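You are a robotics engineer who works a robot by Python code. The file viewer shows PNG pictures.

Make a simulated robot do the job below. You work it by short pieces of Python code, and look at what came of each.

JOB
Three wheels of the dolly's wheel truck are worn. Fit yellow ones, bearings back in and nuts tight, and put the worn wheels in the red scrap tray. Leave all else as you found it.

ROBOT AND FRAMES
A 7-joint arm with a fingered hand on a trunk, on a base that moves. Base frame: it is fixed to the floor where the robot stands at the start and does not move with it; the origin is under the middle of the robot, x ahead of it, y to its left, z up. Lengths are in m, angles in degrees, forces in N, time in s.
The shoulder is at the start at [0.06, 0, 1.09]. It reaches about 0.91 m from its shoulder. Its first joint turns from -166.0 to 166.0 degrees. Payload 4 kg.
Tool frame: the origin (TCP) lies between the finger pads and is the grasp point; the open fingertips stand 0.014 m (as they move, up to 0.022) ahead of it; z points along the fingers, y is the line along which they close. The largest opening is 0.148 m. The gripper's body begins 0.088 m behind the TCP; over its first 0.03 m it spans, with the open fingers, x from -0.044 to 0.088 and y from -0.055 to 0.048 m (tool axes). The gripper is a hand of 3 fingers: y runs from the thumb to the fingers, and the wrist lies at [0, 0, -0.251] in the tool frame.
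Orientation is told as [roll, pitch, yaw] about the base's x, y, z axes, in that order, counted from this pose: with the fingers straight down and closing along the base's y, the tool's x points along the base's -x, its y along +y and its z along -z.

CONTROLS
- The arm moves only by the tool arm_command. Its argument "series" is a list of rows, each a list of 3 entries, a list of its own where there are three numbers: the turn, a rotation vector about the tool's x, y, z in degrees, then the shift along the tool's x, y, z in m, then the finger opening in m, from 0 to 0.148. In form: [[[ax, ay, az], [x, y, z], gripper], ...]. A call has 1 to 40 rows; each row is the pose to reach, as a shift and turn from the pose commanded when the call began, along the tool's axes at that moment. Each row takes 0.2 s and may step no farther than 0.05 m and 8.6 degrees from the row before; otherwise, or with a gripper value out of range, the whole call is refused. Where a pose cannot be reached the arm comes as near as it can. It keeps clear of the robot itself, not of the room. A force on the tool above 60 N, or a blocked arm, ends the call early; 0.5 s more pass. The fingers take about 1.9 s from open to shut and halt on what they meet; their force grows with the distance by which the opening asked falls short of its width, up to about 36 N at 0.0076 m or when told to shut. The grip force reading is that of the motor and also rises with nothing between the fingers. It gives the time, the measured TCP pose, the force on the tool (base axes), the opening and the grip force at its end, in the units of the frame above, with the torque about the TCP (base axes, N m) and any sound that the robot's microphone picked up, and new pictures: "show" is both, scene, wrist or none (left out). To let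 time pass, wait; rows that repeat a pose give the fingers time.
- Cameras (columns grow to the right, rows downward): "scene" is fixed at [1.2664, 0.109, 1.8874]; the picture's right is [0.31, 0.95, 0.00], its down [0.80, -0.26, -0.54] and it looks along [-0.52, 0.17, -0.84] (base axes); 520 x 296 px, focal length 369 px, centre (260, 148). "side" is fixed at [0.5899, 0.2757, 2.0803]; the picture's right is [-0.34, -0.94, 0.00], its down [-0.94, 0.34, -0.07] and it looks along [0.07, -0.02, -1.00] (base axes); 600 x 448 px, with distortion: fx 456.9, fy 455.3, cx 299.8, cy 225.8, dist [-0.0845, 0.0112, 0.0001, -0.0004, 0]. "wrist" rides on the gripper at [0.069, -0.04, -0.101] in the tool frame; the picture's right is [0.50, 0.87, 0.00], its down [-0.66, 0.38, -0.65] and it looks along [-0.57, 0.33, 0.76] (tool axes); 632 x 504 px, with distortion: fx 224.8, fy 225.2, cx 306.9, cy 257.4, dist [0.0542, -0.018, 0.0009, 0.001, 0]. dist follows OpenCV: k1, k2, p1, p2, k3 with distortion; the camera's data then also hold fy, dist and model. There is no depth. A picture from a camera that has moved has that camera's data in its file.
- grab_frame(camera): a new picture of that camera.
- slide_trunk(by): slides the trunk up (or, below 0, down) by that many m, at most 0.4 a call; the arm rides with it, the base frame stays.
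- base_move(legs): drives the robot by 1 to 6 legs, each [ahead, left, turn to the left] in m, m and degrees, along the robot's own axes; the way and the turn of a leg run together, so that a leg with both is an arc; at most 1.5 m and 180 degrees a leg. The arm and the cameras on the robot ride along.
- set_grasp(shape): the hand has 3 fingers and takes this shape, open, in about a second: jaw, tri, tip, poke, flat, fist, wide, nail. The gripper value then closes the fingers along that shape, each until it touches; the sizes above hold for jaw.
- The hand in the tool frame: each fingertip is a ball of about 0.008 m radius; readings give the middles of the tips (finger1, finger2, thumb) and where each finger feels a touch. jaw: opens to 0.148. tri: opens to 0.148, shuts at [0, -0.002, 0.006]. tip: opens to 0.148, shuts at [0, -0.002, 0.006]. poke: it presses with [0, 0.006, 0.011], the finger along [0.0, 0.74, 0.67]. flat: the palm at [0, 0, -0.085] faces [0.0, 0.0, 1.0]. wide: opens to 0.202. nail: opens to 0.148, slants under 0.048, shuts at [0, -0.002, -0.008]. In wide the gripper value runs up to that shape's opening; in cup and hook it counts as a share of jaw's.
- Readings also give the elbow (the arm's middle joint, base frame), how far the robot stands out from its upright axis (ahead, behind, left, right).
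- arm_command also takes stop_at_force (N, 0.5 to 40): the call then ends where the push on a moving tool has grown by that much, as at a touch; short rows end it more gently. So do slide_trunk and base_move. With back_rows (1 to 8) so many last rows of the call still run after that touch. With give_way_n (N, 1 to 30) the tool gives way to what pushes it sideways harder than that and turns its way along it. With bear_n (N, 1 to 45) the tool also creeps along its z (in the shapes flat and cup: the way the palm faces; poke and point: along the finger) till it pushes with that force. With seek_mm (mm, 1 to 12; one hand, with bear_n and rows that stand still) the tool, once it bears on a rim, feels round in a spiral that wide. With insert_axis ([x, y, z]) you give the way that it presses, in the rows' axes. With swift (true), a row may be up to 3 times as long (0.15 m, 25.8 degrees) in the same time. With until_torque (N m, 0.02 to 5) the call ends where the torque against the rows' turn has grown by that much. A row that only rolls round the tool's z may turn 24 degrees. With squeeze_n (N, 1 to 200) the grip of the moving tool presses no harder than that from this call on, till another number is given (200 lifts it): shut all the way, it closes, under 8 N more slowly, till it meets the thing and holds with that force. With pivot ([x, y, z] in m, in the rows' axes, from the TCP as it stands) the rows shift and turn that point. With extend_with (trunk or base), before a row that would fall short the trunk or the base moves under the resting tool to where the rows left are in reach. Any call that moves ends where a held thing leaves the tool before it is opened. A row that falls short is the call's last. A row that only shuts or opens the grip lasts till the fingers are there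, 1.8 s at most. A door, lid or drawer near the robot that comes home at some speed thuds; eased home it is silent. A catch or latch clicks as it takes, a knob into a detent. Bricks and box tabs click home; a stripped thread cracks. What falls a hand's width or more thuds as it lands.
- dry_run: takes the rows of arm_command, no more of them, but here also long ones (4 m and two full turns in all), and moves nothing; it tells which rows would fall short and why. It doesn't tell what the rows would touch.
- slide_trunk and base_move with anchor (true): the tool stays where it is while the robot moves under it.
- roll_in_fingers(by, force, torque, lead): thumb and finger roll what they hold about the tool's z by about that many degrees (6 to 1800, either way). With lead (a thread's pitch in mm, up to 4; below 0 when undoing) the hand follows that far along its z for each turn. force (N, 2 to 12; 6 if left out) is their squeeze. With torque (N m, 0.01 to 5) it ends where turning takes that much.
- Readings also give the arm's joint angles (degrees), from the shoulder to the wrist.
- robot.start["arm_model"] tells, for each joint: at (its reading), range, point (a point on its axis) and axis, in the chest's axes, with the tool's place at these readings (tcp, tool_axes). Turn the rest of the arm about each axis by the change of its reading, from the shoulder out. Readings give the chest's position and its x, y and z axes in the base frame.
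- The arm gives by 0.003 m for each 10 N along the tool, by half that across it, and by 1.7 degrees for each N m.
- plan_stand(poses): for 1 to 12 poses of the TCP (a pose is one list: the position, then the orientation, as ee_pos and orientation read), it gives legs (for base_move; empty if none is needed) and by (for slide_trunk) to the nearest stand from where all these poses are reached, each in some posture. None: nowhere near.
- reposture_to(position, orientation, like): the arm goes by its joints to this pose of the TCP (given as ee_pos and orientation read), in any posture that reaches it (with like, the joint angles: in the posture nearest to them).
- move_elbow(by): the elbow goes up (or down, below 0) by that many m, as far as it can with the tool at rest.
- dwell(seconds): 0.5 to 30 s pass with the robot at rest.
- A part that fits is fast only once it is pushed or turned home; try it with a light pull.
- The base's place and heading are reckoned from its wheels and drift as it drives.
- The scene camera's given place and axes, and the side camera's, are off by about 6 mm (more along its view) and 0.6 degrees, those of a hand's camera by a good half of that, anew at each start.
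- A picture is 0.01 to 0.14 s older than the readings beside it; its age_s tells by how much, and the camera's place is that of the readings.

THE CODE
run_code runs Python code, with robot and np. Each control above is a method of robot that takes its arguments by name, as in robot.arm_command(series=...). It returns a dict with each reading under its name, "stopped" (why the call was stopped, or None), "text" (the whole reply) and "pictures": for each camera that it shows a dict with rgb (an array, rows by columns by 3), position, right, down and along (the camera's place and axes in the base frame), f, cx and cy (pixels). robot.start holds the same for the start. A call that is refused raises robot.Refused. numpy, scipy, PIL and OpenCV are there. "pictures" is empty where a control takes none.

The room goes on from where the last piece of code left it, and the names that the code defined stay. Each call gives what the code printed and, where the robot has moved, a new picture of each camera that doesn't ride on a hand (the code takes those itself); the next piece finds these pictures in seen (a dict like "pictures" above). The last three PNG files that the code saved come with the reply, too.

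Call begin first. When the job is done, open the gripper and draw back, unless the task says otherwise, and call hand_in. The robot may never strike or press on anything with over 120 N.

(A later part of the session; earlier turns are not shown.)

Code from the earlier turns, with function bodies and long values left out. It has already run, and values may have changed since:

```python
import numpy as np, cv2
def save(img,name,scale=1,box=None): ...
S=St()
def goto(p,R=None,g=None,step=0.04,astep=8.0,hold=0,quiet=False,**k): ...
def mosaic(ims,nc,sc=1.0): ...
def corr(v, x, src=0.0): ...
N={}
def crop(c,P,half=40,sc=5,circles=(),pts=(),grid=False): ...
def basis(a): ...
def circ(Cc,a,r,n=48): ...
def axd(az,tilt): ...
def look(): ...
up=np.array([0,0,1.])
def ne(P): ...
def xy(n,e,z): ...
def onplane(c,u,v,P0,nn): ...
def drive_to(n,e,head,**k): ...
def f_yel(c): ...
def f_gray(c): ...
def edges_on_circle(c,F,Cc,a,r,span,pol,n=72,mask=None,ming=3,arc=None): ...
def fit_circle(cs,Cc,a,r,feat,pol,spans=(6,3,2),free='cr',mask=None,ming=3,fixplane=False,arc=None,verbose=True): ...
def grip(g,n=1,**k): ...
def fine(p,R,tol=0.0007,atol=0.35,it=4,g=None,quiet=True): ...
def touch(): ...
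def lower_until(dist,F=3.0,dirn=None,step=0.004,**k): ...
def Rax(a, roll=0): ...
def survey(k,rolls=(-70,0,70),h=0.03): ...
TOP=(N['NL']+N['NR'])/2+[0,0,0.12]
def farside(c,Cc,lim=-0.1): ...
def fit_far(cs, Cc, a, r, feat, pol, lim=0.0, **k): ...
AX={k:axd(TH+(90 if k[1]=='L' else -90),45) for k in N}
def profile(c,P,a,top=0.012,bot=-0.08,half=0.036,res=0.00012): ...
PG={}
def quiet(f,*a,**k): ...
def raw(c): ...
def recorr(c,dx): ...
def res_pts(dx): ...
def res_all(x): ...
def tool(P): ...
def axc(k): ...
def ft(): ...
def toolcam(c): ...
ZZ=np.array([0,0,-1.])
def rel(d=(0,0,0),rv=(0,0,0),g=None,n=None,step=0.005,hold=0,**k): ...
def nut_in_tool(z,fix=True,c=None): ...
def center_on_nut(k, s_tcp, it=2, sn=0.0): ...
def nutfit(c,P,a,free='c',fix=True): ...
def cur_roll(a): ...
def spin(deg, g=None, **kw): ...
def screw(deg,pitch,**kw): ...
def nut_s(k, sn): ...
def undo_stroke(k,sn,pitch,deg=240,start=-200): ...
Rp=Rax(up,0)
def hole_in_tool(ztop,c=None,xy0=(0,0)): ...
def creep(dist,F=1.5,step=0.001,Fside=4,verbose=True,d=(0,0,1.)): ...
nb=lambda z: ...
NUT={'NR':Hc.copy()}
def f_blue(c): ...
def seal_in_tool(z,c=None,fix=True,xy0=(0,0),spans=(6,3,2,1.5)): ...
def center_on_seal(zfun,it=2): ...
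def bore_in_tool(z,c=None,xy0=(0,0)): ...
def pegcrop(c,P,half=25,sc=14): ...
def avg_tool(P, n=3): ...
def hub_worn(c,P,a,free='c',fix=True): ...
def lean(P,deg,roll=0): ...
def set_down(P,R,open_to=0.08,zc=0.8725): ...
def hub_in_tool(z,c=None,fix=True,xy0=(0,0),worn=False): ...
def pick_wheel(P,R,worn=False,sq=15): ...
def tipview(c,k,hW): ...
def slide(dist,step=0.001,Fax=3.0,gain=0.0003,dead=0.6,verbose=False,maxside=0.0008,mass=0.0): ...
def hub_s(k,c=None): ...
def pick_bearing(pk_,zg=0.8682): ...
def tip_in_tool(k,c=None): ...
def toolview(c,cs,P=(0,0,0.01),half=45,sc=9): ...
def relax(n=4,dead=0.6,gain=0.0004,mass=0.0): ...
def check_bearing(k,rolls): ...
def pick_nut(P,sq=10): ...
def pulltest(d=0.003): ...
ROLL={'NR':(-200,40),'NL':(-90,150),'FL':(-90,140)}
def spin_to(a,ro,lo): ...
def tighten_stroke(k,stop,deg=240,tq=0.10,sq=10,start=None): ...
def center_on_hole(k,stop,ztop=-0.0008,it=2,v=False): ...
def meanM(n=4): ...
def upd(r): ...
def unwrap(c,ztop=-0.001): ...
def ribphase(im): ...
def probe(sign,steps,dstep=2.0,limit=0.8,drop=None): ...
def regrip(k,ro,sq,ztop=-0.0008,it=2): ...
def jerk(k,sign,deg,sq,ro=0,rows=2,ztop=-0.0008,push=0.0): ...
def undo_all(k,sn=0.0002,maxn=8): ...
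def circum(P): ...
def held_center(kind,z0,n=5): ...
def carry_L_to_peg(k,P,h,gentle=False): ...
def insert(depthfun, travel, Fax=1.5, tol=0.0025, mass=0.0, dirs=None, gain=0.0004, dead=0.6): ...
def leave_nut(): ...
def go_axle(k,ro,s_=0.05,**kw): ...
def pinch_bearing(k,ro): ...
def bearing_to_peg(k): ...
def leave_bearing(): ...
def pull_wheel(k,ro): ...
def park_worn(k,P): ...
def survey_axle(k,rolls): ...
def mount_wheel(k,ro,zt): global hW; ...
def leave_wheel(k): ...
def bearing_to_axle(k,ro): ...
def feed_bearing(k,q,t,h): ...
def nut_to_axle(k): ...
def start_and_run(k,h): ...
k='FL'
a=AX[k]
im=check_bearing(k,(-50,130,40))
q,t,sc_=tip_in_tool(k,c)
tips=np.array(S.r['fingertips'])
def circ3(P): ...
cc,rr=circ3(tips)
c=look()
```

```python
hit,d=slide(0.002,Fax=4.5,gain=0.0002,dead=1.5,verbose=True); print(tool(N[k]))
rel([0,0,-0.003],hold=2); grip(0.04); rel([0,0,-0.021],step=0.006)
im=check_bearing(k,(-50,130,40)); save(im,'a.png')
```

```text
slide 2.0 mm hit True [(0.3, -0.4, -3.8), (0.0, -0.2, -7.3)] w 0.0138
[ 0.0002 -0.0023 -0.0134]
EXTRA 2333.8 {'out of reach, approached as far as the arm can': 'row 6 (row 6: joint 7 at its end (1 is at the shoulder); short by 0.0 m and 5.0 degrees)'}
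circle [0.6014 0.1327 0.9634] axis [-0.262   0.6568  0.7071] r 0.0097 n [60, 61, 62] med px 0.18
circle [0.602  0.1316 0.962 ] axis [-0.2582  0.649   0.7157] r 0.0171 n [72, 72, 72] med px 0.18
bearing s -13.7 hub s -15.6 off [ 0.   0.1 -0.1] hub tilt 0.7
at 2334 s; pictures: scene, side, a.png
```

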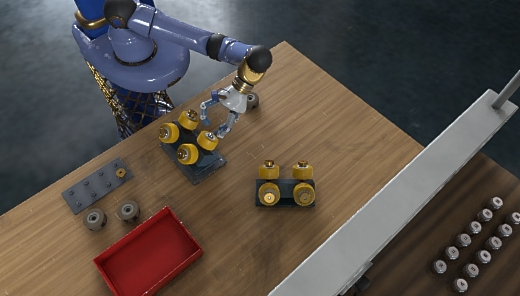

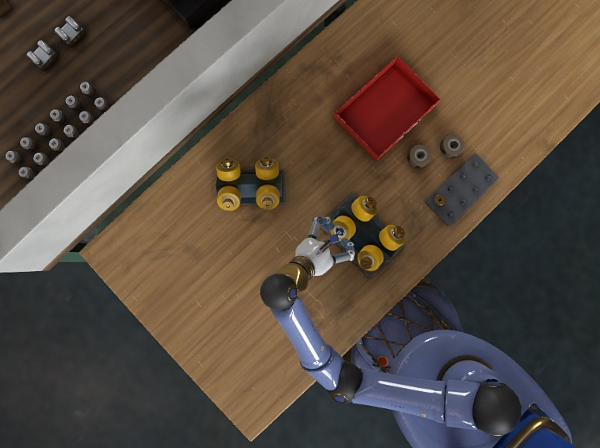

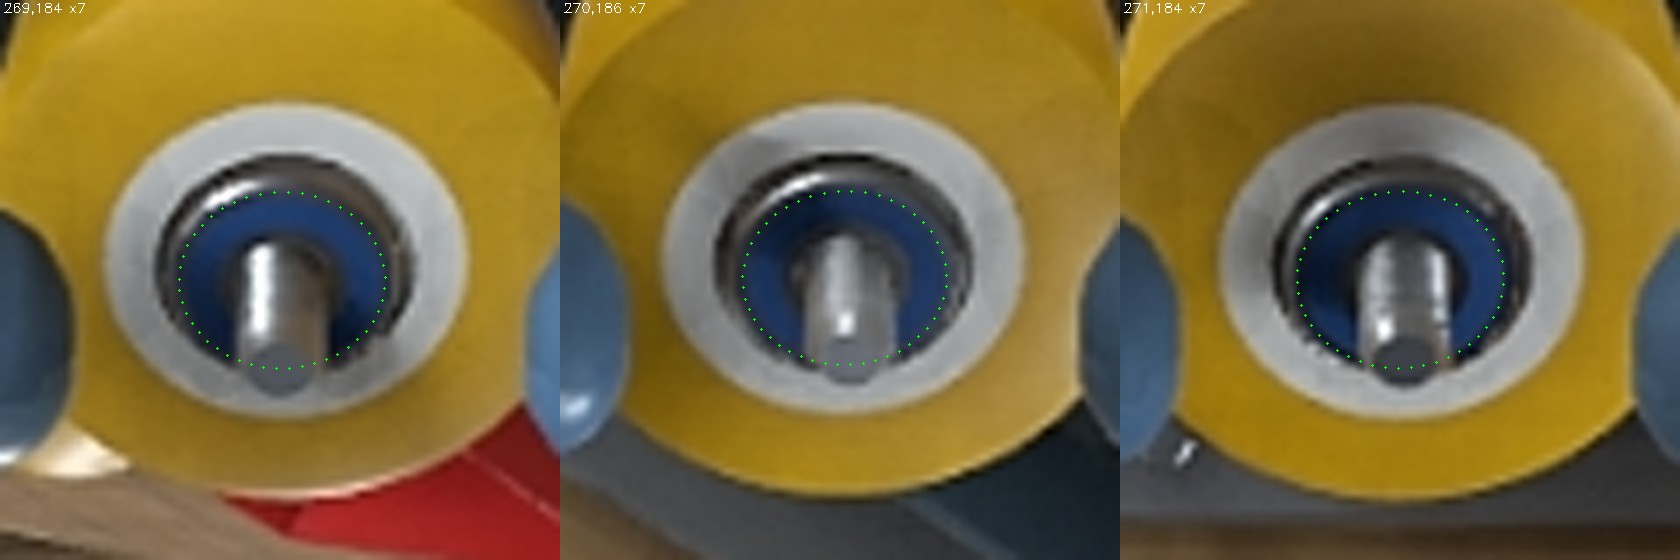

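```python
print(cur_roll(a),S.r['joint angles'] if 'joint angles' in S.r else S.r.keys(),S.r['elbow'])
```

```text
90.14568592608454 [-43.4, 113.9, -134.6, 84.3, 81.1, 105.2, 172.7] [0.2644, 0.2589, 0.9791]
at 2334 s; pictures: none, as the robot has not moved
```

```python
spin(-60); print(S.r['joint angles'],S.r['elbow'])
rel([0,0,-0.07],step=0.02); print(S.r['joint angles'],S.r['elbow'])
for i in range(4):
    spin(-60); print(round(cur_roll(a)),S.r['joint angles'],S.r['elbow'],S.r['stopped'],S.r['contact_force'])
    if S.r['elbow'][2]<0.96: break
```

```text
[-52.7, 99.9, -112.9, 84.0, 63.3, 89.1, 117.5] [0.2234, 0.2922, 1.0508]
[-54.2, 94.2, -115.8, 76.4, 58.2, 95.8, 121.5] [0.2201, 0.2978, 1.0816]
-149 [-56.4, 89.8, -107.9, 76.9, 51.7, 90.5, 64.8] [0.2052, 0.3008, 1.1136] None [-0.1, 1.4, 0.4]
-89 [-58.2, 82.4, -97.5, 77.0, 41.4, 84.3, 10.6] [0.1963, 0.3038, 1.1498] None [0.4, -0.4, 0.2]
-29 [-58.5, 73.3, -86.4, 76.9, 29.0, 79.2, -42.1] [0.1947, 0.2933, 1.1937] None [0.0, 1.1, -0.2]
30 [-56.4, 63.3, -72.4, 76.9, 14.2, 75.4, -92.1] [0.1996, 0.2687, 1.2384] None [0.8, 0.1, -0.4]
at 2341 s; pictures: scene, side
```

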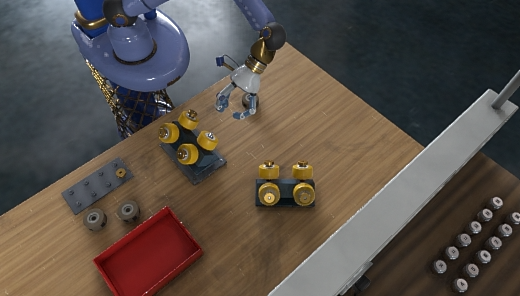

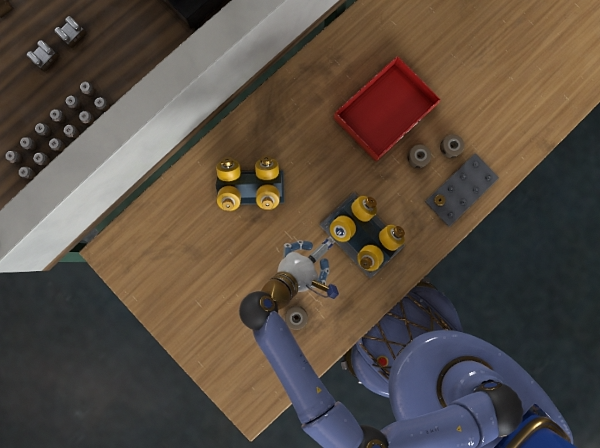

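```python
r=upd(robot.move_elbow(by=0.12)); print(S.r['joint angles'],S.r['elbow'],S.r['stopped'])
goto(TOP,Rax(up,0),quiet=True); print(S.r['joint angles'],S.r['elbow'],S.r['stopped'])
goto(PG['B1']+[0,0,0.14],Rp,quiet=True); print(S.r['joint angles'],S.r['elbow'],S.r['stopped'])
```

```text
EXTRA 2342.2 {'out of reach, approached as far as the arm can': 'row 1'}
[-30.8, 42.4, -17.3, 77.0, -31.1, 79.9, -61.2] [0.2717, 0.1756, 1.3226] None
[-3.7, 11.2, -19.8, 98.7, 3.9, 70.6, -74.7] [0.2093, 0.0097, 1.422] None
[23.2, 29.2, -23.6, 91.0, 12.5, 63.0, -107.7] [0.3106, -0.036, 1.3765] None
at 2346 s; pictures: scene, side
```

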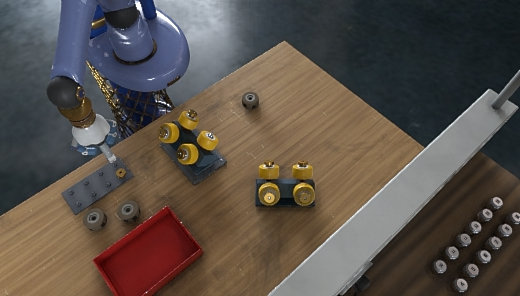

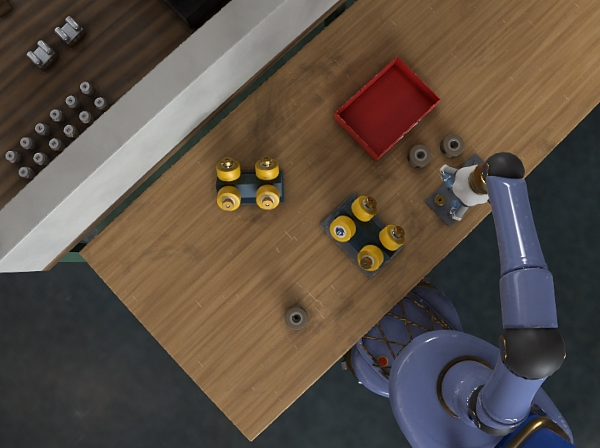

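```python
def nut_to_axle2(k):
    a=AX[k]; lo,hi=ROLL[k]
    zn=pick_nut(NUT['NR']); goto(PG['B1']+[0,0,0.15],Rp,quiet=True)
    go_axle(k,30); R=Rax(a,hi-10); goto(N[k]+a*0.07,R,quiet=True); print(S.r['joint angles'])
    h=held_center('nut',-0.0003)
    goto(N[k]+a*0.044-R@np.r_[h[:2],0],R,step=0.01,quiet=True)
    c=look(); q,t,sc_=tip_in_tool(k,c); print(q,t,sc_,h)
    im=toolview(c,[(q,ZZ,0.0028),(t,ZZ,0.0028,(255,0,0)),(h,ZZ,0.0044)],(0,0,0.018),55,7)
    if sc_<8 or np.linalg.norm(q-t)>0.003: q=t
    qq=0.7*q+0.3*t; rel([qq[0]-h[0],qq[1]-h[1],t[2]-0.018],step=0.004,hold=3); print(tool(N[k]))
    ok=insert(lambda:tool(N[k])[2]-h[2]-0.005,0.019,Fax=2.0,tol=0.0025); c=look(); print(ok,tool(N[k]),touch())
    return ok,h,mosaic([im,toolview(c,[(tool(N[k]),ZZ,0.0028,(255,0,0))],(0,0,0.005),55,7)],2)
ok,hN,im=nut_to_axle2(k); save(im,'a.png')
```

```text
hole [-2.3 -1.6 23.3] 0.0045 [-2.1  0.3 23.3]
hole [-0.  -0.4 11.4] 0.0045 [-0.   0.6 11.4]
hole [-1.4  1.2  7.4] 0.0046 [1.3 2.4 7.4]
hole [-0.1 -0.  -0.6] 0.0046 [ 0.4  0.2 -0.6]
(array([-0. , -0.1,  0. ]), array([ 0.011,  0.008, -0.   ])) 0.0249 {'fingertips': [[0.0181, 0.0096, 0.0058], [-0.0165, 0.0088, 0.0055], [0.0, -0.0202, 0.0065]], 'touch': [[0.0139, 0.0084, 0.0052], [-0.01, 0.0074, 0.0056], [0.0002, -0.0146, 0.0061]]} -0.0004021841935677528
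slide -8.0 mm hit False [(0.0, -0.3, 0.1), (0.3, 0.2, 0.7), (0.1, 0.0, 1.1), (0.1, 0.2, 0.5)] w 0.025
(array([-0.0008,  0.0008, -0.0004]), np.float64(0.004666852349898196)) 0.025
[-18.0, 41.1, 2.1, 78.8, -42.6, 83.4, -153.6]
touch centre [1.4 0.4] camera [-1.   1.5 -0.3] dz -3.2
[ 0.0006 -0.      0.0438] [-0.0001  0.0002  0.0438] 11.445865724599427 [ 0.0003  0.0007 -0.0022]
[-0.0004 -0.0003  0.019 ]
slide 18.0 mm hit True [(0.0, -0.6, 1.6), (1.6, -1.0, 1.3), (-0.8, -0.7, -1.4), (0.8, 1.6, -3.2)] w 0.0242
  try 0 left 0.7 mm
True [0.0005 0.0005 0.0034] {'fingertips': [[0.0176, 0.0112, 0.0046], [-0.0162, 0.0088, 0.0056], [0.0002, -0.019, 0.0061]], 'touch': [[0.0142, 0.0076, 0.0051], [-0.0109, 0.0068, 0.0052], [0.0, -0.014, 0.0064]]}
at 2395 s; pictures: scene, side, a.png
```

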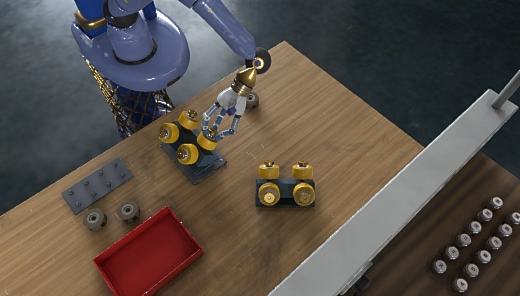

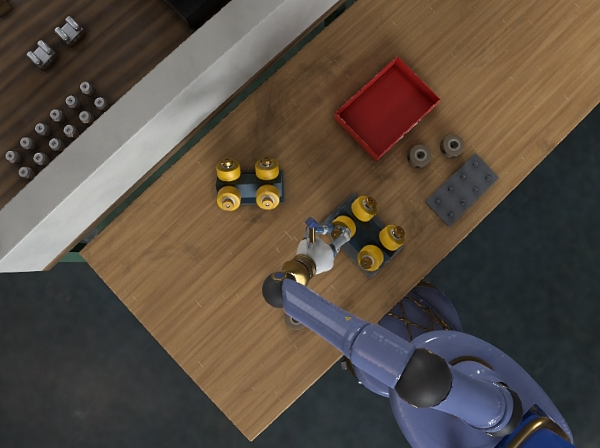

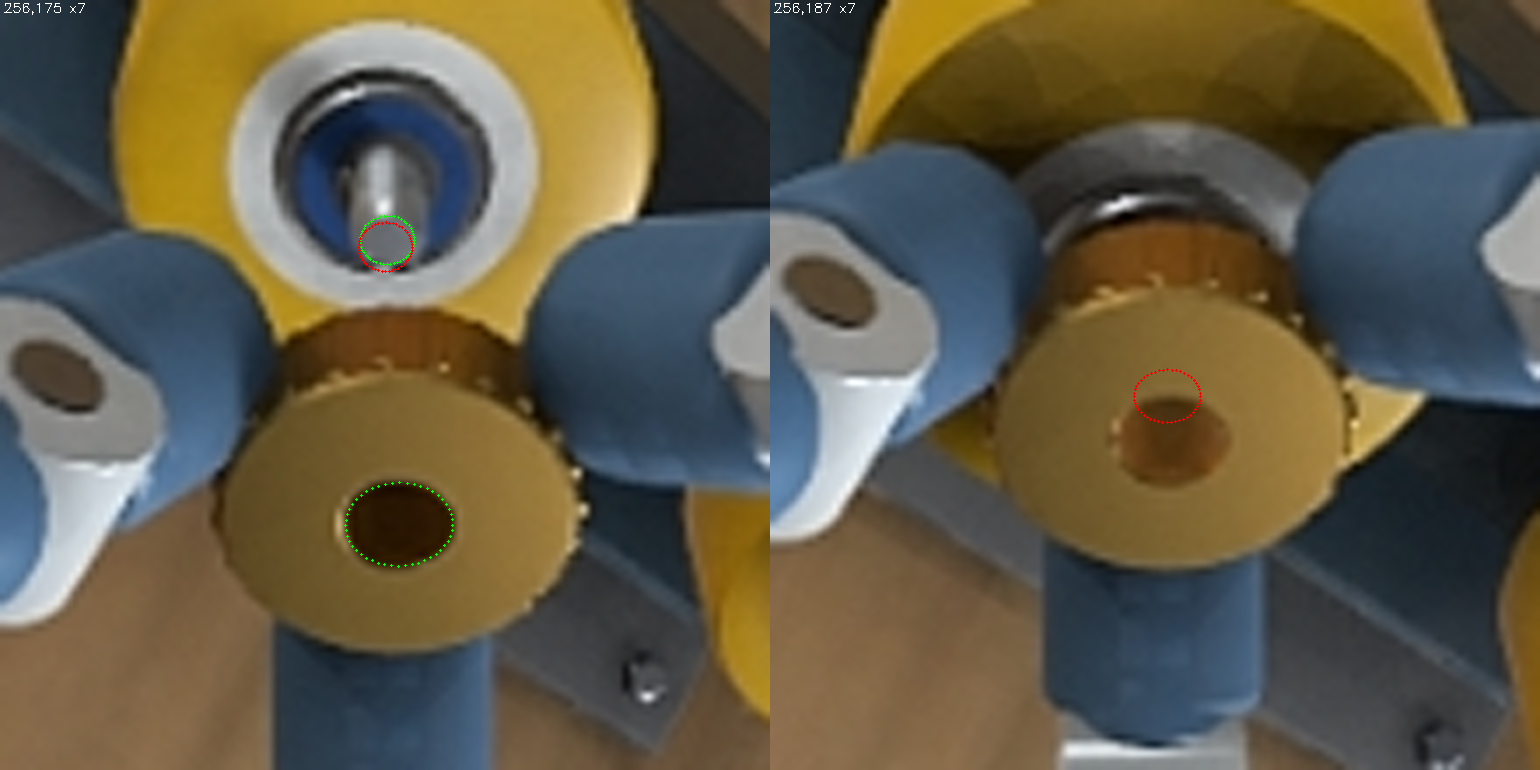

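```python
relax(2); hN=np.array([-0.0002,0.0008,-0.001]); im=start_and_run(k,hN)
if im is not None: save(im,'a.png')
```

```text
relax [-0.7  0.2 -2.8]
relax [-0.6  0.1 -3.8]
45 (array([-3.1, -2. , -2.7]), array([ 0.075, -0.016, -0.042])) None [-0.2  1.   1.9] 0.0255
90 (array([-5.3, -3.1, -3.5]), array([ 0.052, -0.067, -0.052])) None [0.5 0.4 2.7] 0.0255
135 (array([-7.9,  0.5, -1.7]), array([-0.041, -0.075, -0.014])) None [0.2 1.1 2.8] 0.0255
180 (array([-5.6,  2. , -3.2]), array([-0.011, -0.008, -0.03 ])) None [-1.  -0.8  2.9] 0.0257
225 (array([-1.5,  2.3, -2.1]), array([ 0.   ,  0.022, -0.002])) None [-0.9 -0.6  2. ] 0.0255
  pull: F -2.1 -> 3.0 0.0252 None
turned 230 grip [ 0.2 -0.6  0.4] end (array([-0.7,  1.8, -0.1]), array([-0.01 ,  0.016, -0.012])) 0.0243 None [-0.9 -0.6  1.6] {}
turned 231 grip [ 0.2  0.2 -0.3] end (array([-1.2,  2.9,  1.2]), array([-0.017,  0.014, -0.035])) 0.0251 None [-1.  -1.2  1.5] {}
turned 230 grip [0.6 0.  0.1] end (array([-1.1,  3.2, -1. ]), array([-0.007,  0.023, -0.039])) 0.0236 None [-0.6 -1.9  1.8] {}
turned 230 grip [-0.4 -2.1 -0.9] end (array([-2.4,  2.8, -0.3]), array([ 0.007, -0.06 , -0.022])) 0.0235 None [-1.1 -0.7 -0.7] {}
turned 230 grip [0.6 0.5 0.5] end (array([1.3, 4.7, 1.3]), array([-0.08 ,  0.024, -0.046])) 0.0276 None [-1.2 -1.  -0.7] {}
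turned 63 grip [ 0.1 -0.5 -0.1] end (array([ 1.9, -2.2, -0.4]), array([ 0.044, -0.001, -0.08 ])) 0.0237 stopped in row 9: the torque grew by the amount asked; the commanded pose is now the measured one [ 0.5  0.2 -0.6] {}
total 1439.2785436940749
at 2504 s; pictures: scene, side, a.png
```

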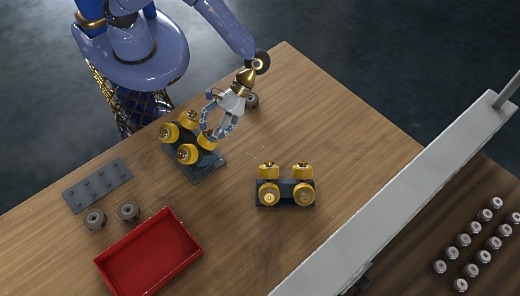

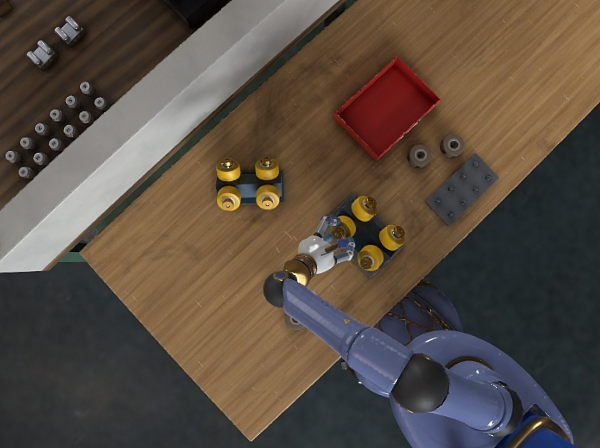

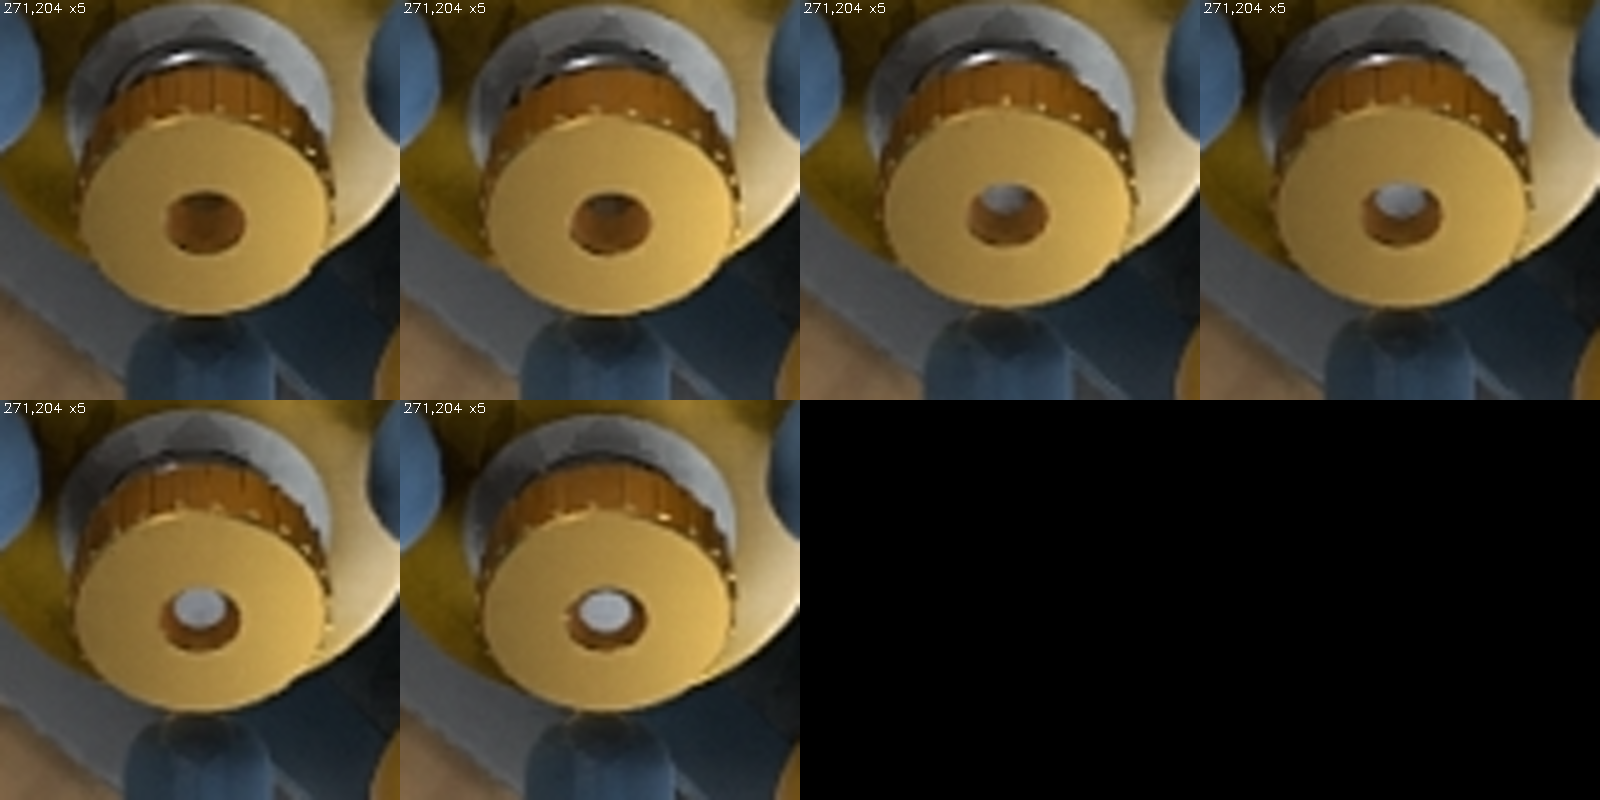

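```python
spin_to(a,0,-90)
regrip(k,0,16); o1=probe(+1,7,dstep=2.5,limit=0.26); grip(0.044)
regrip(k,0,24); o2=probe(+1,6,dstep=2.5,limit=0.32); grip(0.044)
```

```text
grip (array([ 2.6, -0.4, -0.9]), array([-0.008,  0.053,  0.001])) 0.0279 16.1 [0.0061, 0.0041, 0.0043]
   2 deg  M 0.029 nut 0.6 F [ 1.7 -0.1 -0.5] w 0.0279 gf 11.6 touch [29, 151, -89] 
   5 deg  M 0.052 nut -0.3 F [ 1.5 -0.6 -0.6] w 0.0274 gf 15.8 touch [27, 147, -90] 
   8 deg  M 0.131 nut 0.2 F [ 1.7 -1.1 -0.3] w 0.0274 gf 15.9 touch [31, 143, -90] 
  10 deg  M 0.181 nut 1.0 F [ 1.3 -1.1 -0.1] w 0.0277 gf 16.0 touch [31, 142, -89] 
  12 deg  M 0.225 nut 3.0 F [ 2.3 -1.5 -0.8] w 0.0278 gf 16.1 touch [31, 144, -92] 
  15 deg  M 0.229 nut 5.6 F [ 2.9 -1.6 -1.4] w 0.0276 gf 16.0 touch [38, 142, -89] 
  18 deg  M 0.256 nut 6.4 F [ 3.4 -1.6 -1.4] w 0.0275 gf 16.5 touch [35, 142, -90] 
grip (array([-0.3, -1.3,  1.5]), array([ 0.012,  0.013, -0.046])) 0.0249 24.0 [0.005, 0.0046, 0.0046]
   2 deg  M 0.081 nut 1.3 F [ 0.7 -1.8  0.1] w 0.0249 gf 24.0 touch [30, 145, -87] 
   5 deg  M 0.142 nut 0.5 F [0.1 0.1 0. ] w 0.0249 gf 24.0 touch [24, 146, -86] 
   8 deg  M 0.219 nut 0.8 F [-0.2 -1.2 -0.9] w 0.0249 gf 24.2 touch [28, 145, -87] 
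  10 deg  M 0.202 nut 1.0 F [-0.4 -0.6  0.8] w 0.0249 gf 24.0 touch [25, 148, -94] 
  12 deg  M 0.260 nut 2.6 F [ 0.5 -0.5 -0.3] w 0.0248 gf 24.3 touch [26, 148, -91] 
  15 deg  M 0.315 nut 6.5 F [ 0.9 -0.5 -0.9] w 0.0247 gf 24.0 touch [30, 152, -92]
at 2543 s; pictures: scene, side
```

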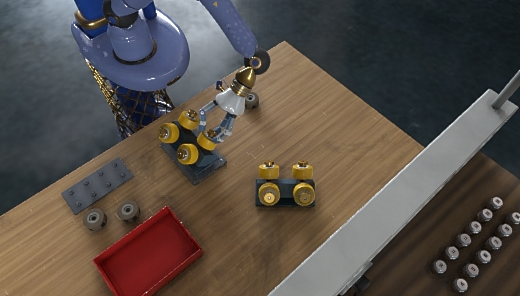

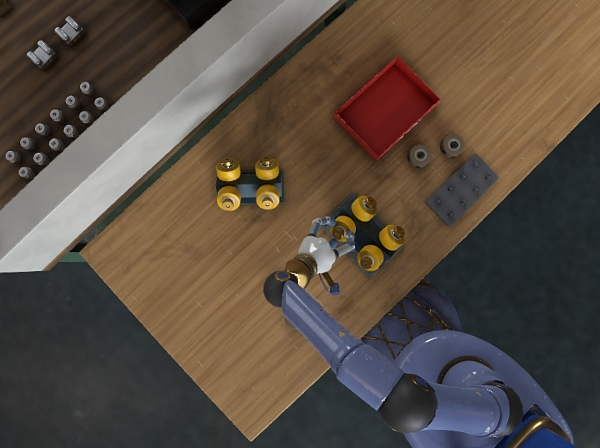

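```python
regrip(k,0,200); o3=probe(+1,6,dstep=2.0,limit=0.38); grip(0.044)
regrip(k,0,200); o4=probe(+1,6,dstep=2.0,limit=0.38); grip(0.044)
```

```text
grip (array([ 0.9, -2.5,  1.6]), array([-0.049,  0.019,  0.036])) 0.0251 35.9 [0.0041, 0.0046, 0.0041]
   2 deg  M 0.033 nut -0.0 F [ 1.3 -4.2  2.6] w 0.0249 gf 35.5 touch [32, 148, -89] 
   4 deg  M 0.145 nut -0.6 F [ 1.5 -4.8  1.4] w 0.0249 gf 36.5 touch [31, 142, -88] 
   6 deg  M 0.244 nut 0.6 F [ 0.9 -4.7  2.1] w 0.0249 gf 36.0 touch [30, 146, -86] 
   8 deg  M 0.297 nut 3.5 F [ 2.4 -4.5  1.9] w 0.025 gf 36.3 touch [34, 146, -89] 
  10 deg  M 0.321 nut 5.6 F [ 1.4 -4.8  1.4] w 0.0249 gf 35.7 touch [32, 151, -91] 
  12 deg  M 0.431 nut 5.5 F [ 0.2 -3.3  1.1] w 0.0249 gf 36.1 touch [32, 148, -84] 
grip (array([ 0.1, -2.3,  1.5]), array([-0.012, -0.043,  0.072])) 0.0249 36.0 [0.0055, 0.0051, 0.0043]
   2 deg  M -0.014 nut 0.5 F [ 0.4 -2.7  1.9] w 0.0248 gf 36.5 touch [31, 143, -90] 
   4 deg  M 0.057 nut 0.3 F [ 0.5 -3.   1.8] w 0.0248 gf 35.8 touch [30, 145, -90] 
   6 deg  M 0.125 nut -0.6 F [ 1.  -2.9  1.7] w 0.0248 gf 36.4 touch [28, 142, -88] 
   8 deg  M 0.249 nut 0.0 F [ 1.3 -2.6  1.6] w 0.0248 gf 35.8 touch [27, 145, -88] 
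  10 deg  M 0.385 nut -0.6 F [-0.9 -3.1  2.5] w 0.0245 gf 36.0 touch [26, 143, -89]
at 2575 s; pictures: scene, side
```

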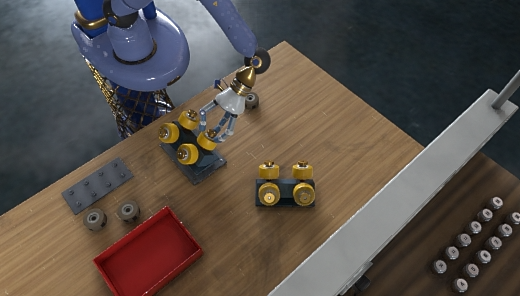

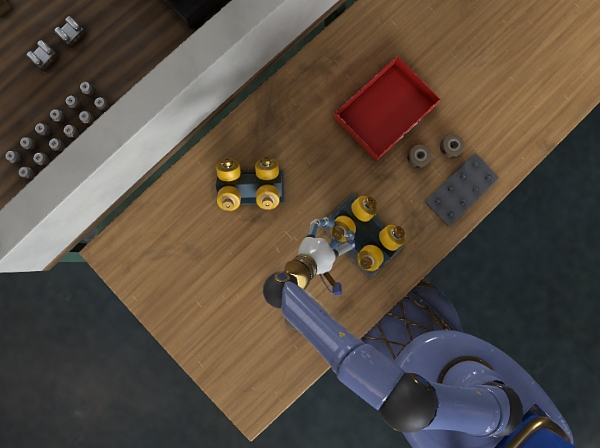

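```python
rel([0,0,-0.02],step=0.005); goto(N[k]+a*0.06,Rax(a,0),quiet=True)
k='NL'; a=AX[k]; goto(N[k]+a*0.06,Rax(a,0),quiet=True); goto(N[k]+a*0.012,Rax(a,0),step=0.012,quiet=True)
regrip(k,0,200,it=3); o=probe(+1,6,dstep=2.0,limit=0.38); grip(0.044)
```

```text
grip (array([ 0.8, -2.2,  1.3]), array([-0.075,  0.004,  0.034])) 0.0249 35.6 [0.0058, 0.0055, 0.0037]
   2 deg  M 0.022 nut -0.1 F [-0.2 -2.5  1.8] w 0.0248 gf 36.0 touch [31, 149, -94] 
   4 deg  M 0.107 nut 0.3 F [-0.7 -1.8  1.9] w 0.0248 gf 36.0 touch [28, 148, -91] 
   6 deg  M 0.220 nut 0.4 F [ 1.1 -2.1  1.4] w 0.0248 gf 35.6 touch [28, 148, -91] 
   8 deg  M 0.335 nut 0.2 F [-1.1 -0.8  1. ] w 0.0249 gf 36.2 touch [27, 148, -90] 
  10 deg  M -0.088 nut 0.2 F [ 21.6 -22.8  -5.3] w 0.0025 gf 17.8 touch [-27, None, None] 
grip lost
at 2596 s; pictures: scene, side
```

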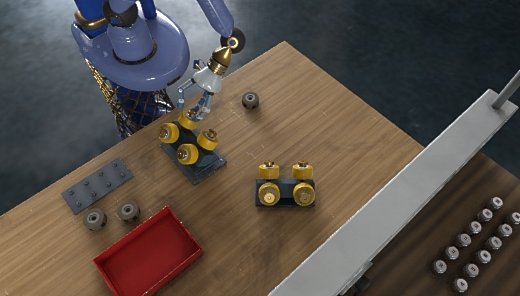

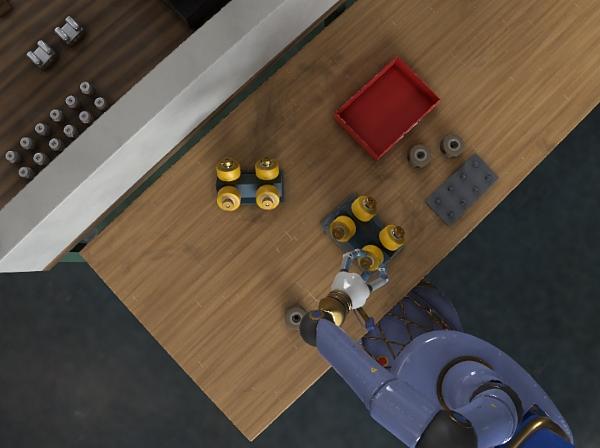

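```python
print(S.r['width'],ft(),touch()); grip(0.05); rel([0,0,-0.008],step=0.004,hold=2); c=look(); print(ft())
save(toolview(c,[(tool(N[k]+0.0015*a),ZZ,0.0044)],(0,0,0.008),55,7),'a.png')
regrip(k,0,200,it=3,ztop=-0.0015); o=probe(+1,6,dstep=1.6,limit=0.30); grip(0.044)
```

```text
0.0442 (array([ 1.1, -3. , -0.8]), array([ 0.013, -0.046,  0.042])) {'fingertips': [[0.0258, 0.0146, 0.006], [-0.0281, 0.0166, 0.0062], [0.0002, -0.0298, 0.0053]]}
(array([ 0.2, -0.1, -0.3]), array([-0.031, -0.008, -0.016]))
grip (array([-1.7, -1.2,  2.2]), array([ 0.075, -0.019, -0.021])) 0.0271 36.0 [0.0029, 0.0045, 0.0054]
   2 deg  M 0.042 nut 0.3 F [-0.5 -2.3  2. ] w 0.0271 gf 35.9 touch [26, 150, -90] 
   3 deg  M 0.062 nut 0.3 F [ 11.5 -11.9  -1.5] w 0.0236 gf 36.0 touch [48, None, -105] 
grip lost
at 2611 s; pictures: scene, side, a.png
```

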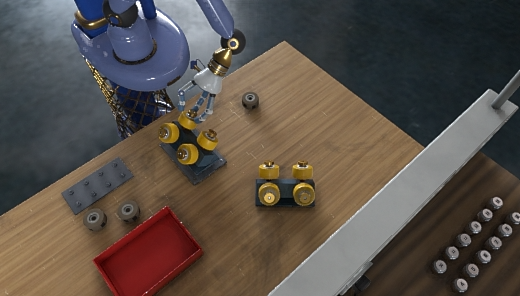

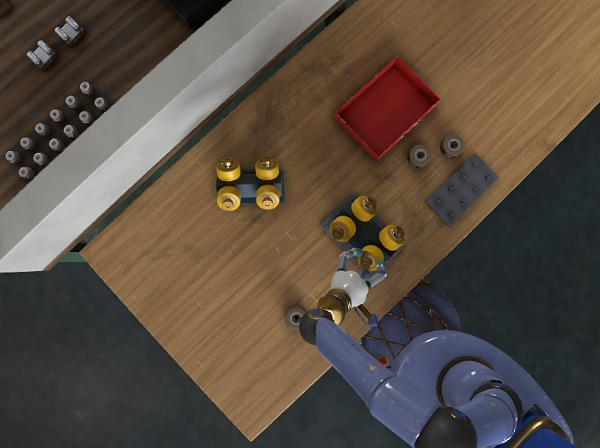

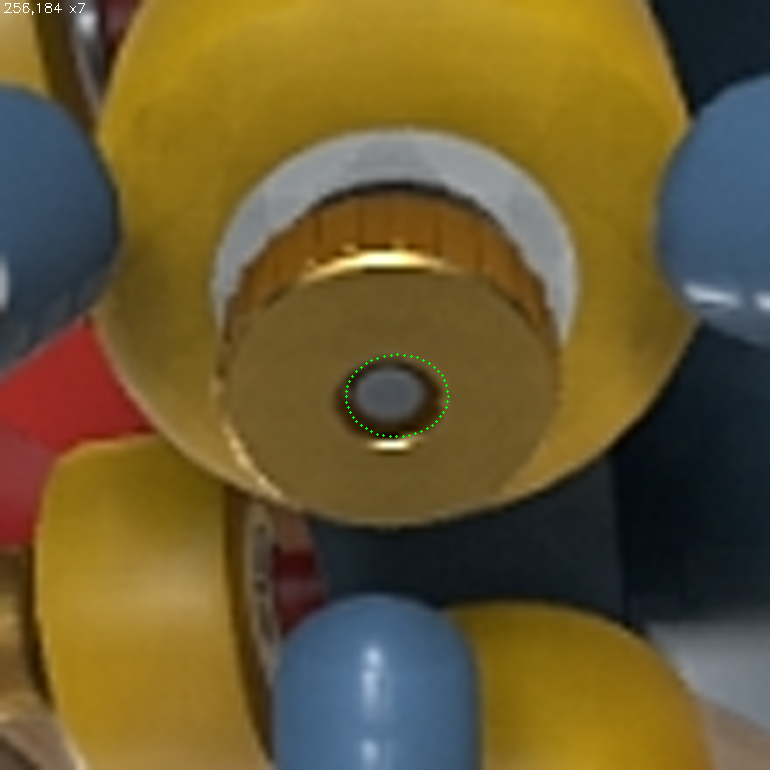

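```python
grip(0.05); rel([0,0,-0.004],step=0.004,hold=2); print(ft())
regrip(k,0,22,it=3,ztop=-0.0005); o=probe(+1,7,dstep=2.0,limit=0.29); grip(0.044)
```

```text
(array([-0.4,  0.4, -0.2]), array([ 0.024,  0.03 , -0.025]))
grip (array([ 0.5, -0.8,  0.5]), array([ 0.031, -0.009,  0.006])) 0.0243 15.0 [0.0053, 0.0048, 0.0055]
   2 deg  M 0.008 nut -0.6 F [ 0.7 -1.4  0.5] w 0.0243 gf 15.4 touch [32, 148, -94] 
   4 deg  M 0.119 nut -0.5 F [-0.1 -0.2  1.1] w 0.0243 gf 22.2 touch [29, 145, -91] 
   6 deg  M 0.146 nut 0.0 F [0.2 0.  0. ] w 0.0243 gf 22.2 touch [32, 145, -90] 
   8 deg  M 0.202 nut 0.7 F [-2.3 -0.8  0.8] w 0.0242 gf 21.9 touch [34, 145, -89] 
  10 deg  M 0.265 nut -0.2 F [ 0.1 -3.   0.2] w 0.0242 gf 22.0 touch [33, 153, -86] 
  12 deg  M 0.241 nut -0.4 F [-0.4 -3.4  0.6] w 0.0242 gf 22.2 touch [36, 146, -89] 
  14 deg  M 0.307 nut 1.0 F [-0.9 -3.4  0.7] w 0.0241 gf 21.7 touch [30, 144, -94]
at 2631 s; pictures: scene, side
```

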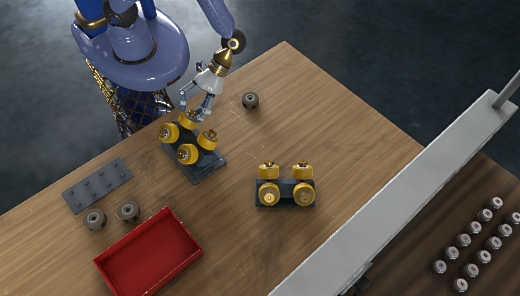

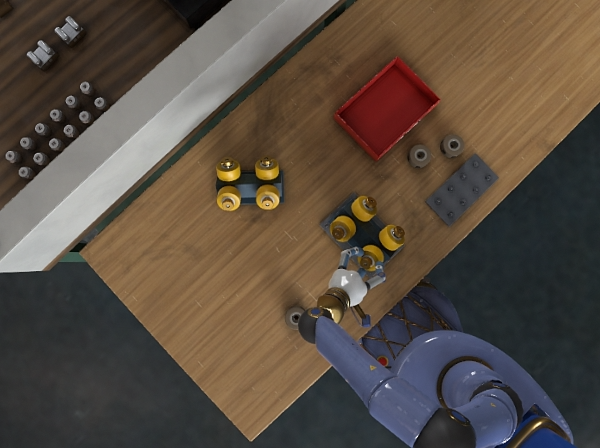

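```python
rel([0,0,-0.02],step=0.005); goto(N[k]+a*0.07,Rax(a,0),quiet=True); goto(TOP,Rax(up,0),quiet=True)
k='NR'; a=AX[k]; go_axle(k,-30); print(S.r['joint angles']); goto(N[k]+a*0.012,Rax(a,-30),step=0.012,quiet=True)
regrip(k,-30,16,it=3,ztop=-0.0005); o1=probe(+1,7,dstep=2.5,limit=0.26); grip(0.044)
regrip(k,-30,24,ztop=-0.0005); o2=probe(+1,6,dstep=2.5,limit=0.32); grip(0.044)
```

```text
[30.4, 44.2, -22.6, 77.1, 42.8, 99.8, -87.8]
grip (array([0.5, 1.8, 1.3]), array([-0.002,  0.031, -0.029])) 0.0237 15.6 [0.0063, 0.0055, 0.0043]
   2 deg  M 0.047 nut -0.2 F [0.4 2.2 1.4] w 0.0237 gf 15.7 touch [33, 150, -86] 
   5 deg  M 0.096 nut 0.4 F [0.5 2.8 2.1] w 0.0237 gf 16.2 touch [29, 146, -89] 
   8 deg  M 0.164 nut 0.2 F [0.9 3.  1.2] w 0.0239 gf 15.8 touch [28, 149, -93] 
  10 deg  M 0.197 nut 3.1 F [1.  2.8 1.8] w 0.0241 gf 15.8 touch [26, 152, -94] 
  12 deg  M 0.250 nut 6.0 F [0.5 3.3 1.5] w 0.0241 gf 16.3 touch [33, 154, -93] 
  15 deg  M 0.245 nut 7.5 F [0.8 2.6 1.9] w 0.0241 gf 15.7 touch [35, 151, -95] 
  18 deg  M 0.263 nut 8.0 F [1.6 2.2 1.1] w 0.0239 gf 16.0 touch [35, 149, -89] 
grip (array([ 2.1, -0. ,  1.5]), array([ 0.066,  0.033, -0.011])) 0.0248 23.8 [0.0048, 0.0048, 0.0054]
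   2 deg  M 0.069 nut 1.0 F [2.7 0.5 2.6] w 0.0252 gf 23.7 touch [33, 147, -90] 
   5 deg  M 0.158 nut 0.7 F [2.1 0.2 1.9] w 0.0245 gf 23.8 touch [31, 144, -90] 
   8 deg  M 0.263 nut 1.4 F [ 2.7 -1.6  1.1] w 0.0245 gf 24.2 touch [27, 145, -88] 
  10 deg  M 0.287 nut 3.4 F [ 1.9 -2.   1.4] w 0.0245 gf 23.8 touch [27, 145, -84] 
  12 deg  M 0.297 nut 5.7 F [ 2.3 -1.1  1. ] w 0.0251 gf 23.8 touch [38, 149, -85] 
  15 deg  M 0.294 nut 7.8 F [-0.4  1.7  1.8] w 0.0252 gf 24.0 touch [30, 149, -87]
at 2672 s; pictures: scene, side
```

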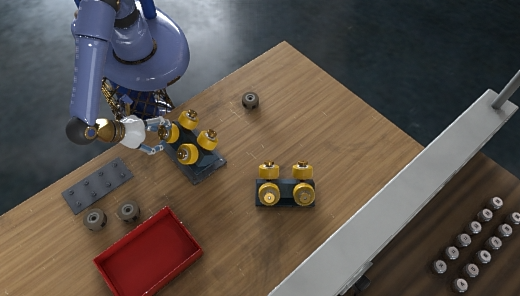

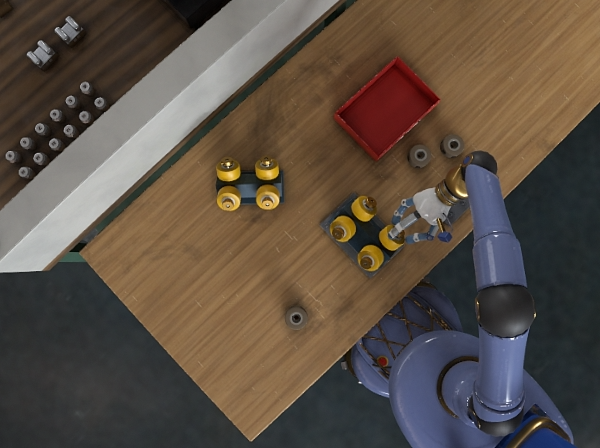

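```python
regrip(k,-30,30,ztop=-0.0005); o3=probe(+1,7,dstep=2.0,limit=0.35); grip(0.044)
```

```text
grip (array([ 1.1, -0. ,  1.1]), array([ 0.035,  0.044, -0.018])) 0.0233 20.7 [0.0059, 0.0055, 0.0047]
   2 deg  M 0.025 nut 0.8 F [ 2.9 -0.1  2.4] w 0.0233 gf 30.4 touch [28, 146, -93] 
   4 deg  M 0.075 nut 0.3 F [2.8 0.  2.3] w 0.0233 gf 30.1 touch [27, 150, -89] 
   6 deg  M 0.158 nut 0.5 F [ 1.9 -1.4  1.4] w 0.0233 gf 29.8 touch [28, 146, -90] 
   8 deg  M 0.265 nut 1.2 F [ 2.6 -2.5  1.7] w 0.0234 gf 29.9 touch [30, 144, -90] 
  10 deg  M 0.328 nut 3.7 F [ 1.  -2.   0.4] w 0.0234 gf 30.0 touch [29, 147, -88] 
  12 deg  M 0.416 nut 4.3 F [ 1.9 -3.5  0.4] w 0.0235 gf 30.0 touch [29, 149, -90]
at 2688 s; pictures: scene, side
```

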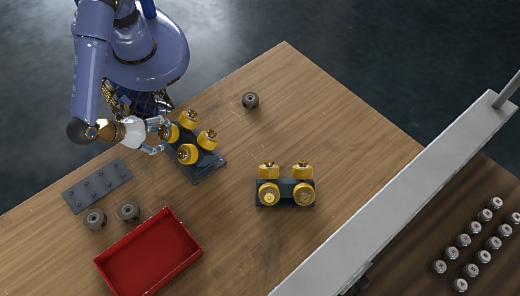

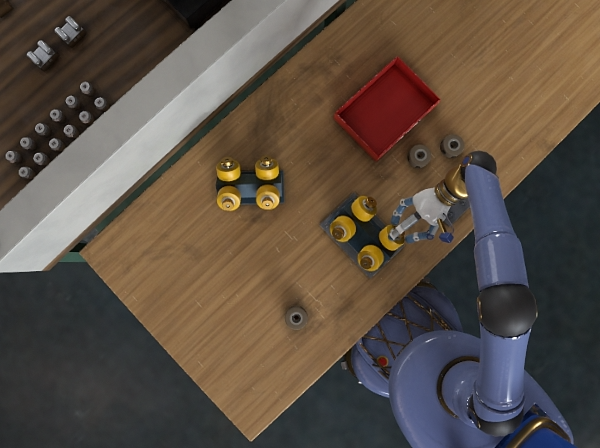

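```python
regrip(k,-30,30,ztop=-0.0005); o4=probe(+1,7,dstep=2.0,limit=0.33); grip(0.044)
rel([0,0,-0.02],step=0.005)
FIN={}
goto(N['NR']+AX['NR']*0.02,Rax(AX['NR'],-30),quiet=True); FIN['NR']=look()
goto(N['NR']+AX['NR']*0.06,Rax(AX['NR'],-30),quiet=True); goto(N['FR']+AX['FR']*0.06,Rax(AX['FR'],-30),quiet=True)
goto(N['FR']+AX['FR']*0.02,Rax(AX['FR'],-30),step=0.015,quiet=True); FIN['FR']=look()
goto(N['FR']+AX['FR']*0.07,Rax(AX['FR'],-30),quiet=True)
go_axle('FL',0); goto(N['FL']+AX['FL']*0.02,Rax(AX['FL'],0),step=0.015,quiet=True); FIN['FL']=look()
goto(N['FL']+AX['FL']*0.06,Rax(AX['FL'],0),quiet=True); goto(N['NL']+AX['NL']*0.06,Rax(AX['NL'],0),quiet=True)
goto(N['NL']+AX['NL']*0.02,Rax(AX['NL'],0),step=0.015,quiet=True); FIN['NL']=look()
save(mosaic([crop(FIN[kk],N[kk]-0.006*AX[kk],40,6,[]) for kk in ('FR','NR','FL','NL')],4),'a.png')
```

```text
grip (array([ 1.5, -0.4,  1. ]), array([ 0.016, -0.017, -0.008])) 0.0235 21.2 [0.0053, 0.0043, 0.006]
   2 deg  M 0.022 nut -0.1 F [ 0.6  0.6 -0.2] w 0.0238 gf 20.8 touch [24, 146, -90] 
   4 deg  M 0.077 nut -0.1 F [-0.3 -1.5  0.1] w 0.0242 gf 30.1 touch [27, 148, -92] 
   6 deg  M 0.133 nut -0.1 F [-0.3 -1.3  0.6] w 0.0241 gf 29.9 touch [28, 148, -90] 
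   8 deg  M 0.158 nut -0.2 F [ 1.3 -2.8  0.6] w 0.0241 gf 30.1 touch [24, 144, -88] 
  10 deg  M 0.276 nut -0.1 F [ 0.4 -1.9 -0.4] w 0.0244 gf 30.3 touch [28, 144, -93] 
  12 deg  M 0.353 nut -0.1 F [ 1.2 -3.2  0.4] w 0.0244 gf 29.5 touch [27, 143, -91]
at 2718 s; pictures: scene, side, a.png
```

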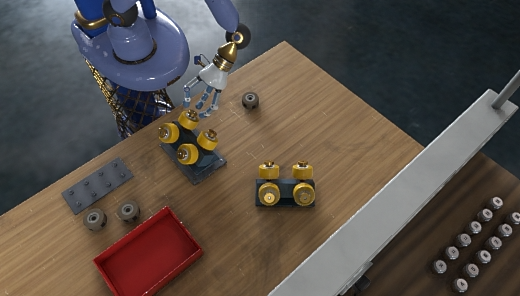

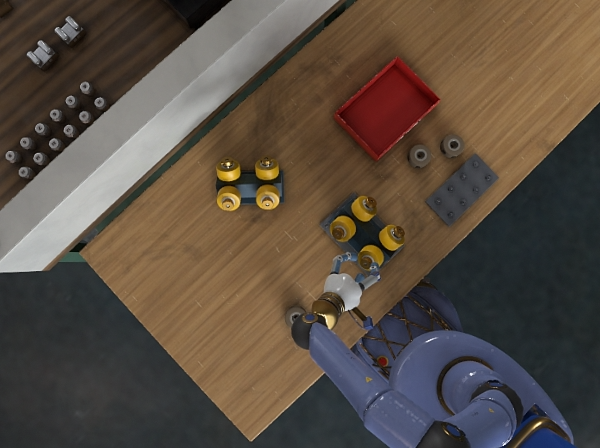

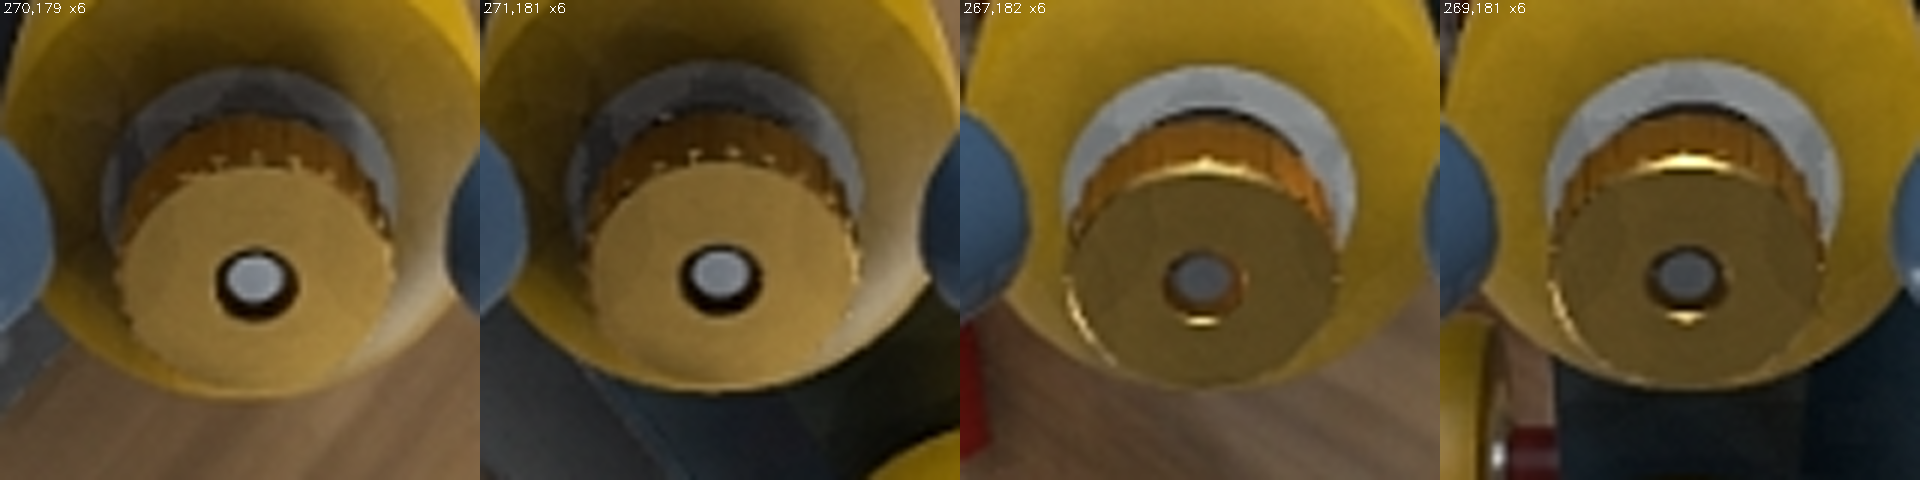

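```python
k='NL'; a=AX[k]
grip(0.044); goto(N[k]+a*0.001,Rax(a,0),step=0.006,quiet=True,hold=2); center_on_hole(k,0.0015,ztop=-0.0003,it=3)
grip(0.0,squeeze_n=30);grip(0.0,4);print(ft(),S.r['width'],S.r['grasp_force'])
if S.r['width']<0.0262: o=probe(+1,8,dstep=1.7,limit=0.335)
grip(0.044); print(ft())
```

```text
(array([ 0.9, -1.4,  0.9]), array([-0.021,  0.012,  0.028])) 0.0237 30.2
   2 deg  M 0.005 nut 0.6 F [ 1.9 -2.   0.9] w 0.0238 gf 29.7 touch [30, 148, -94] 
   3 deg  M 0.097 nut -0.1 F [ 1. -2.  1.] w 0.0238 gf 29.3 touch [29, 147, -89] 
   5 deg  M 0.132 nut 0.1 F [ 0.2 -2.7  2.2] w 0.0237 gf 29.7 touch [28, 150, -88] 
   7 deg  M 0.177 nut 0.5 F [-0.3 -2.1  2. ] w 0.0237 gf 30.7 touch [32, 146, -91] 
   8 deg  M 0.230 nut 0.8 F [ 1.3 -2.3  1.3] w 0.0238 gf 29.9 touch [33, 146, -90] 
  10 deg  M 0.279 nut 0.1 F [ 0.  -2.9  2.9] w 0.0238 gf 29.6 touch [31, 144, -91] 
  12 deg  M 0.332 nut 1.5 F [ 0.5 -4.5  2.7] w 0.0235 gf 29.9 touch [32, 142, -90] 
  14 deg  M 0.393 nut 0.8 F [-1.4 -4.2  3.2] w 0.0236 gf 29.8 touch [30, 140, -90] 
(array([-4.8, -1.4, -2.2]), array([-0.006, -0.013, -0.001]))
at 2738 s; pictures: scene, side
```

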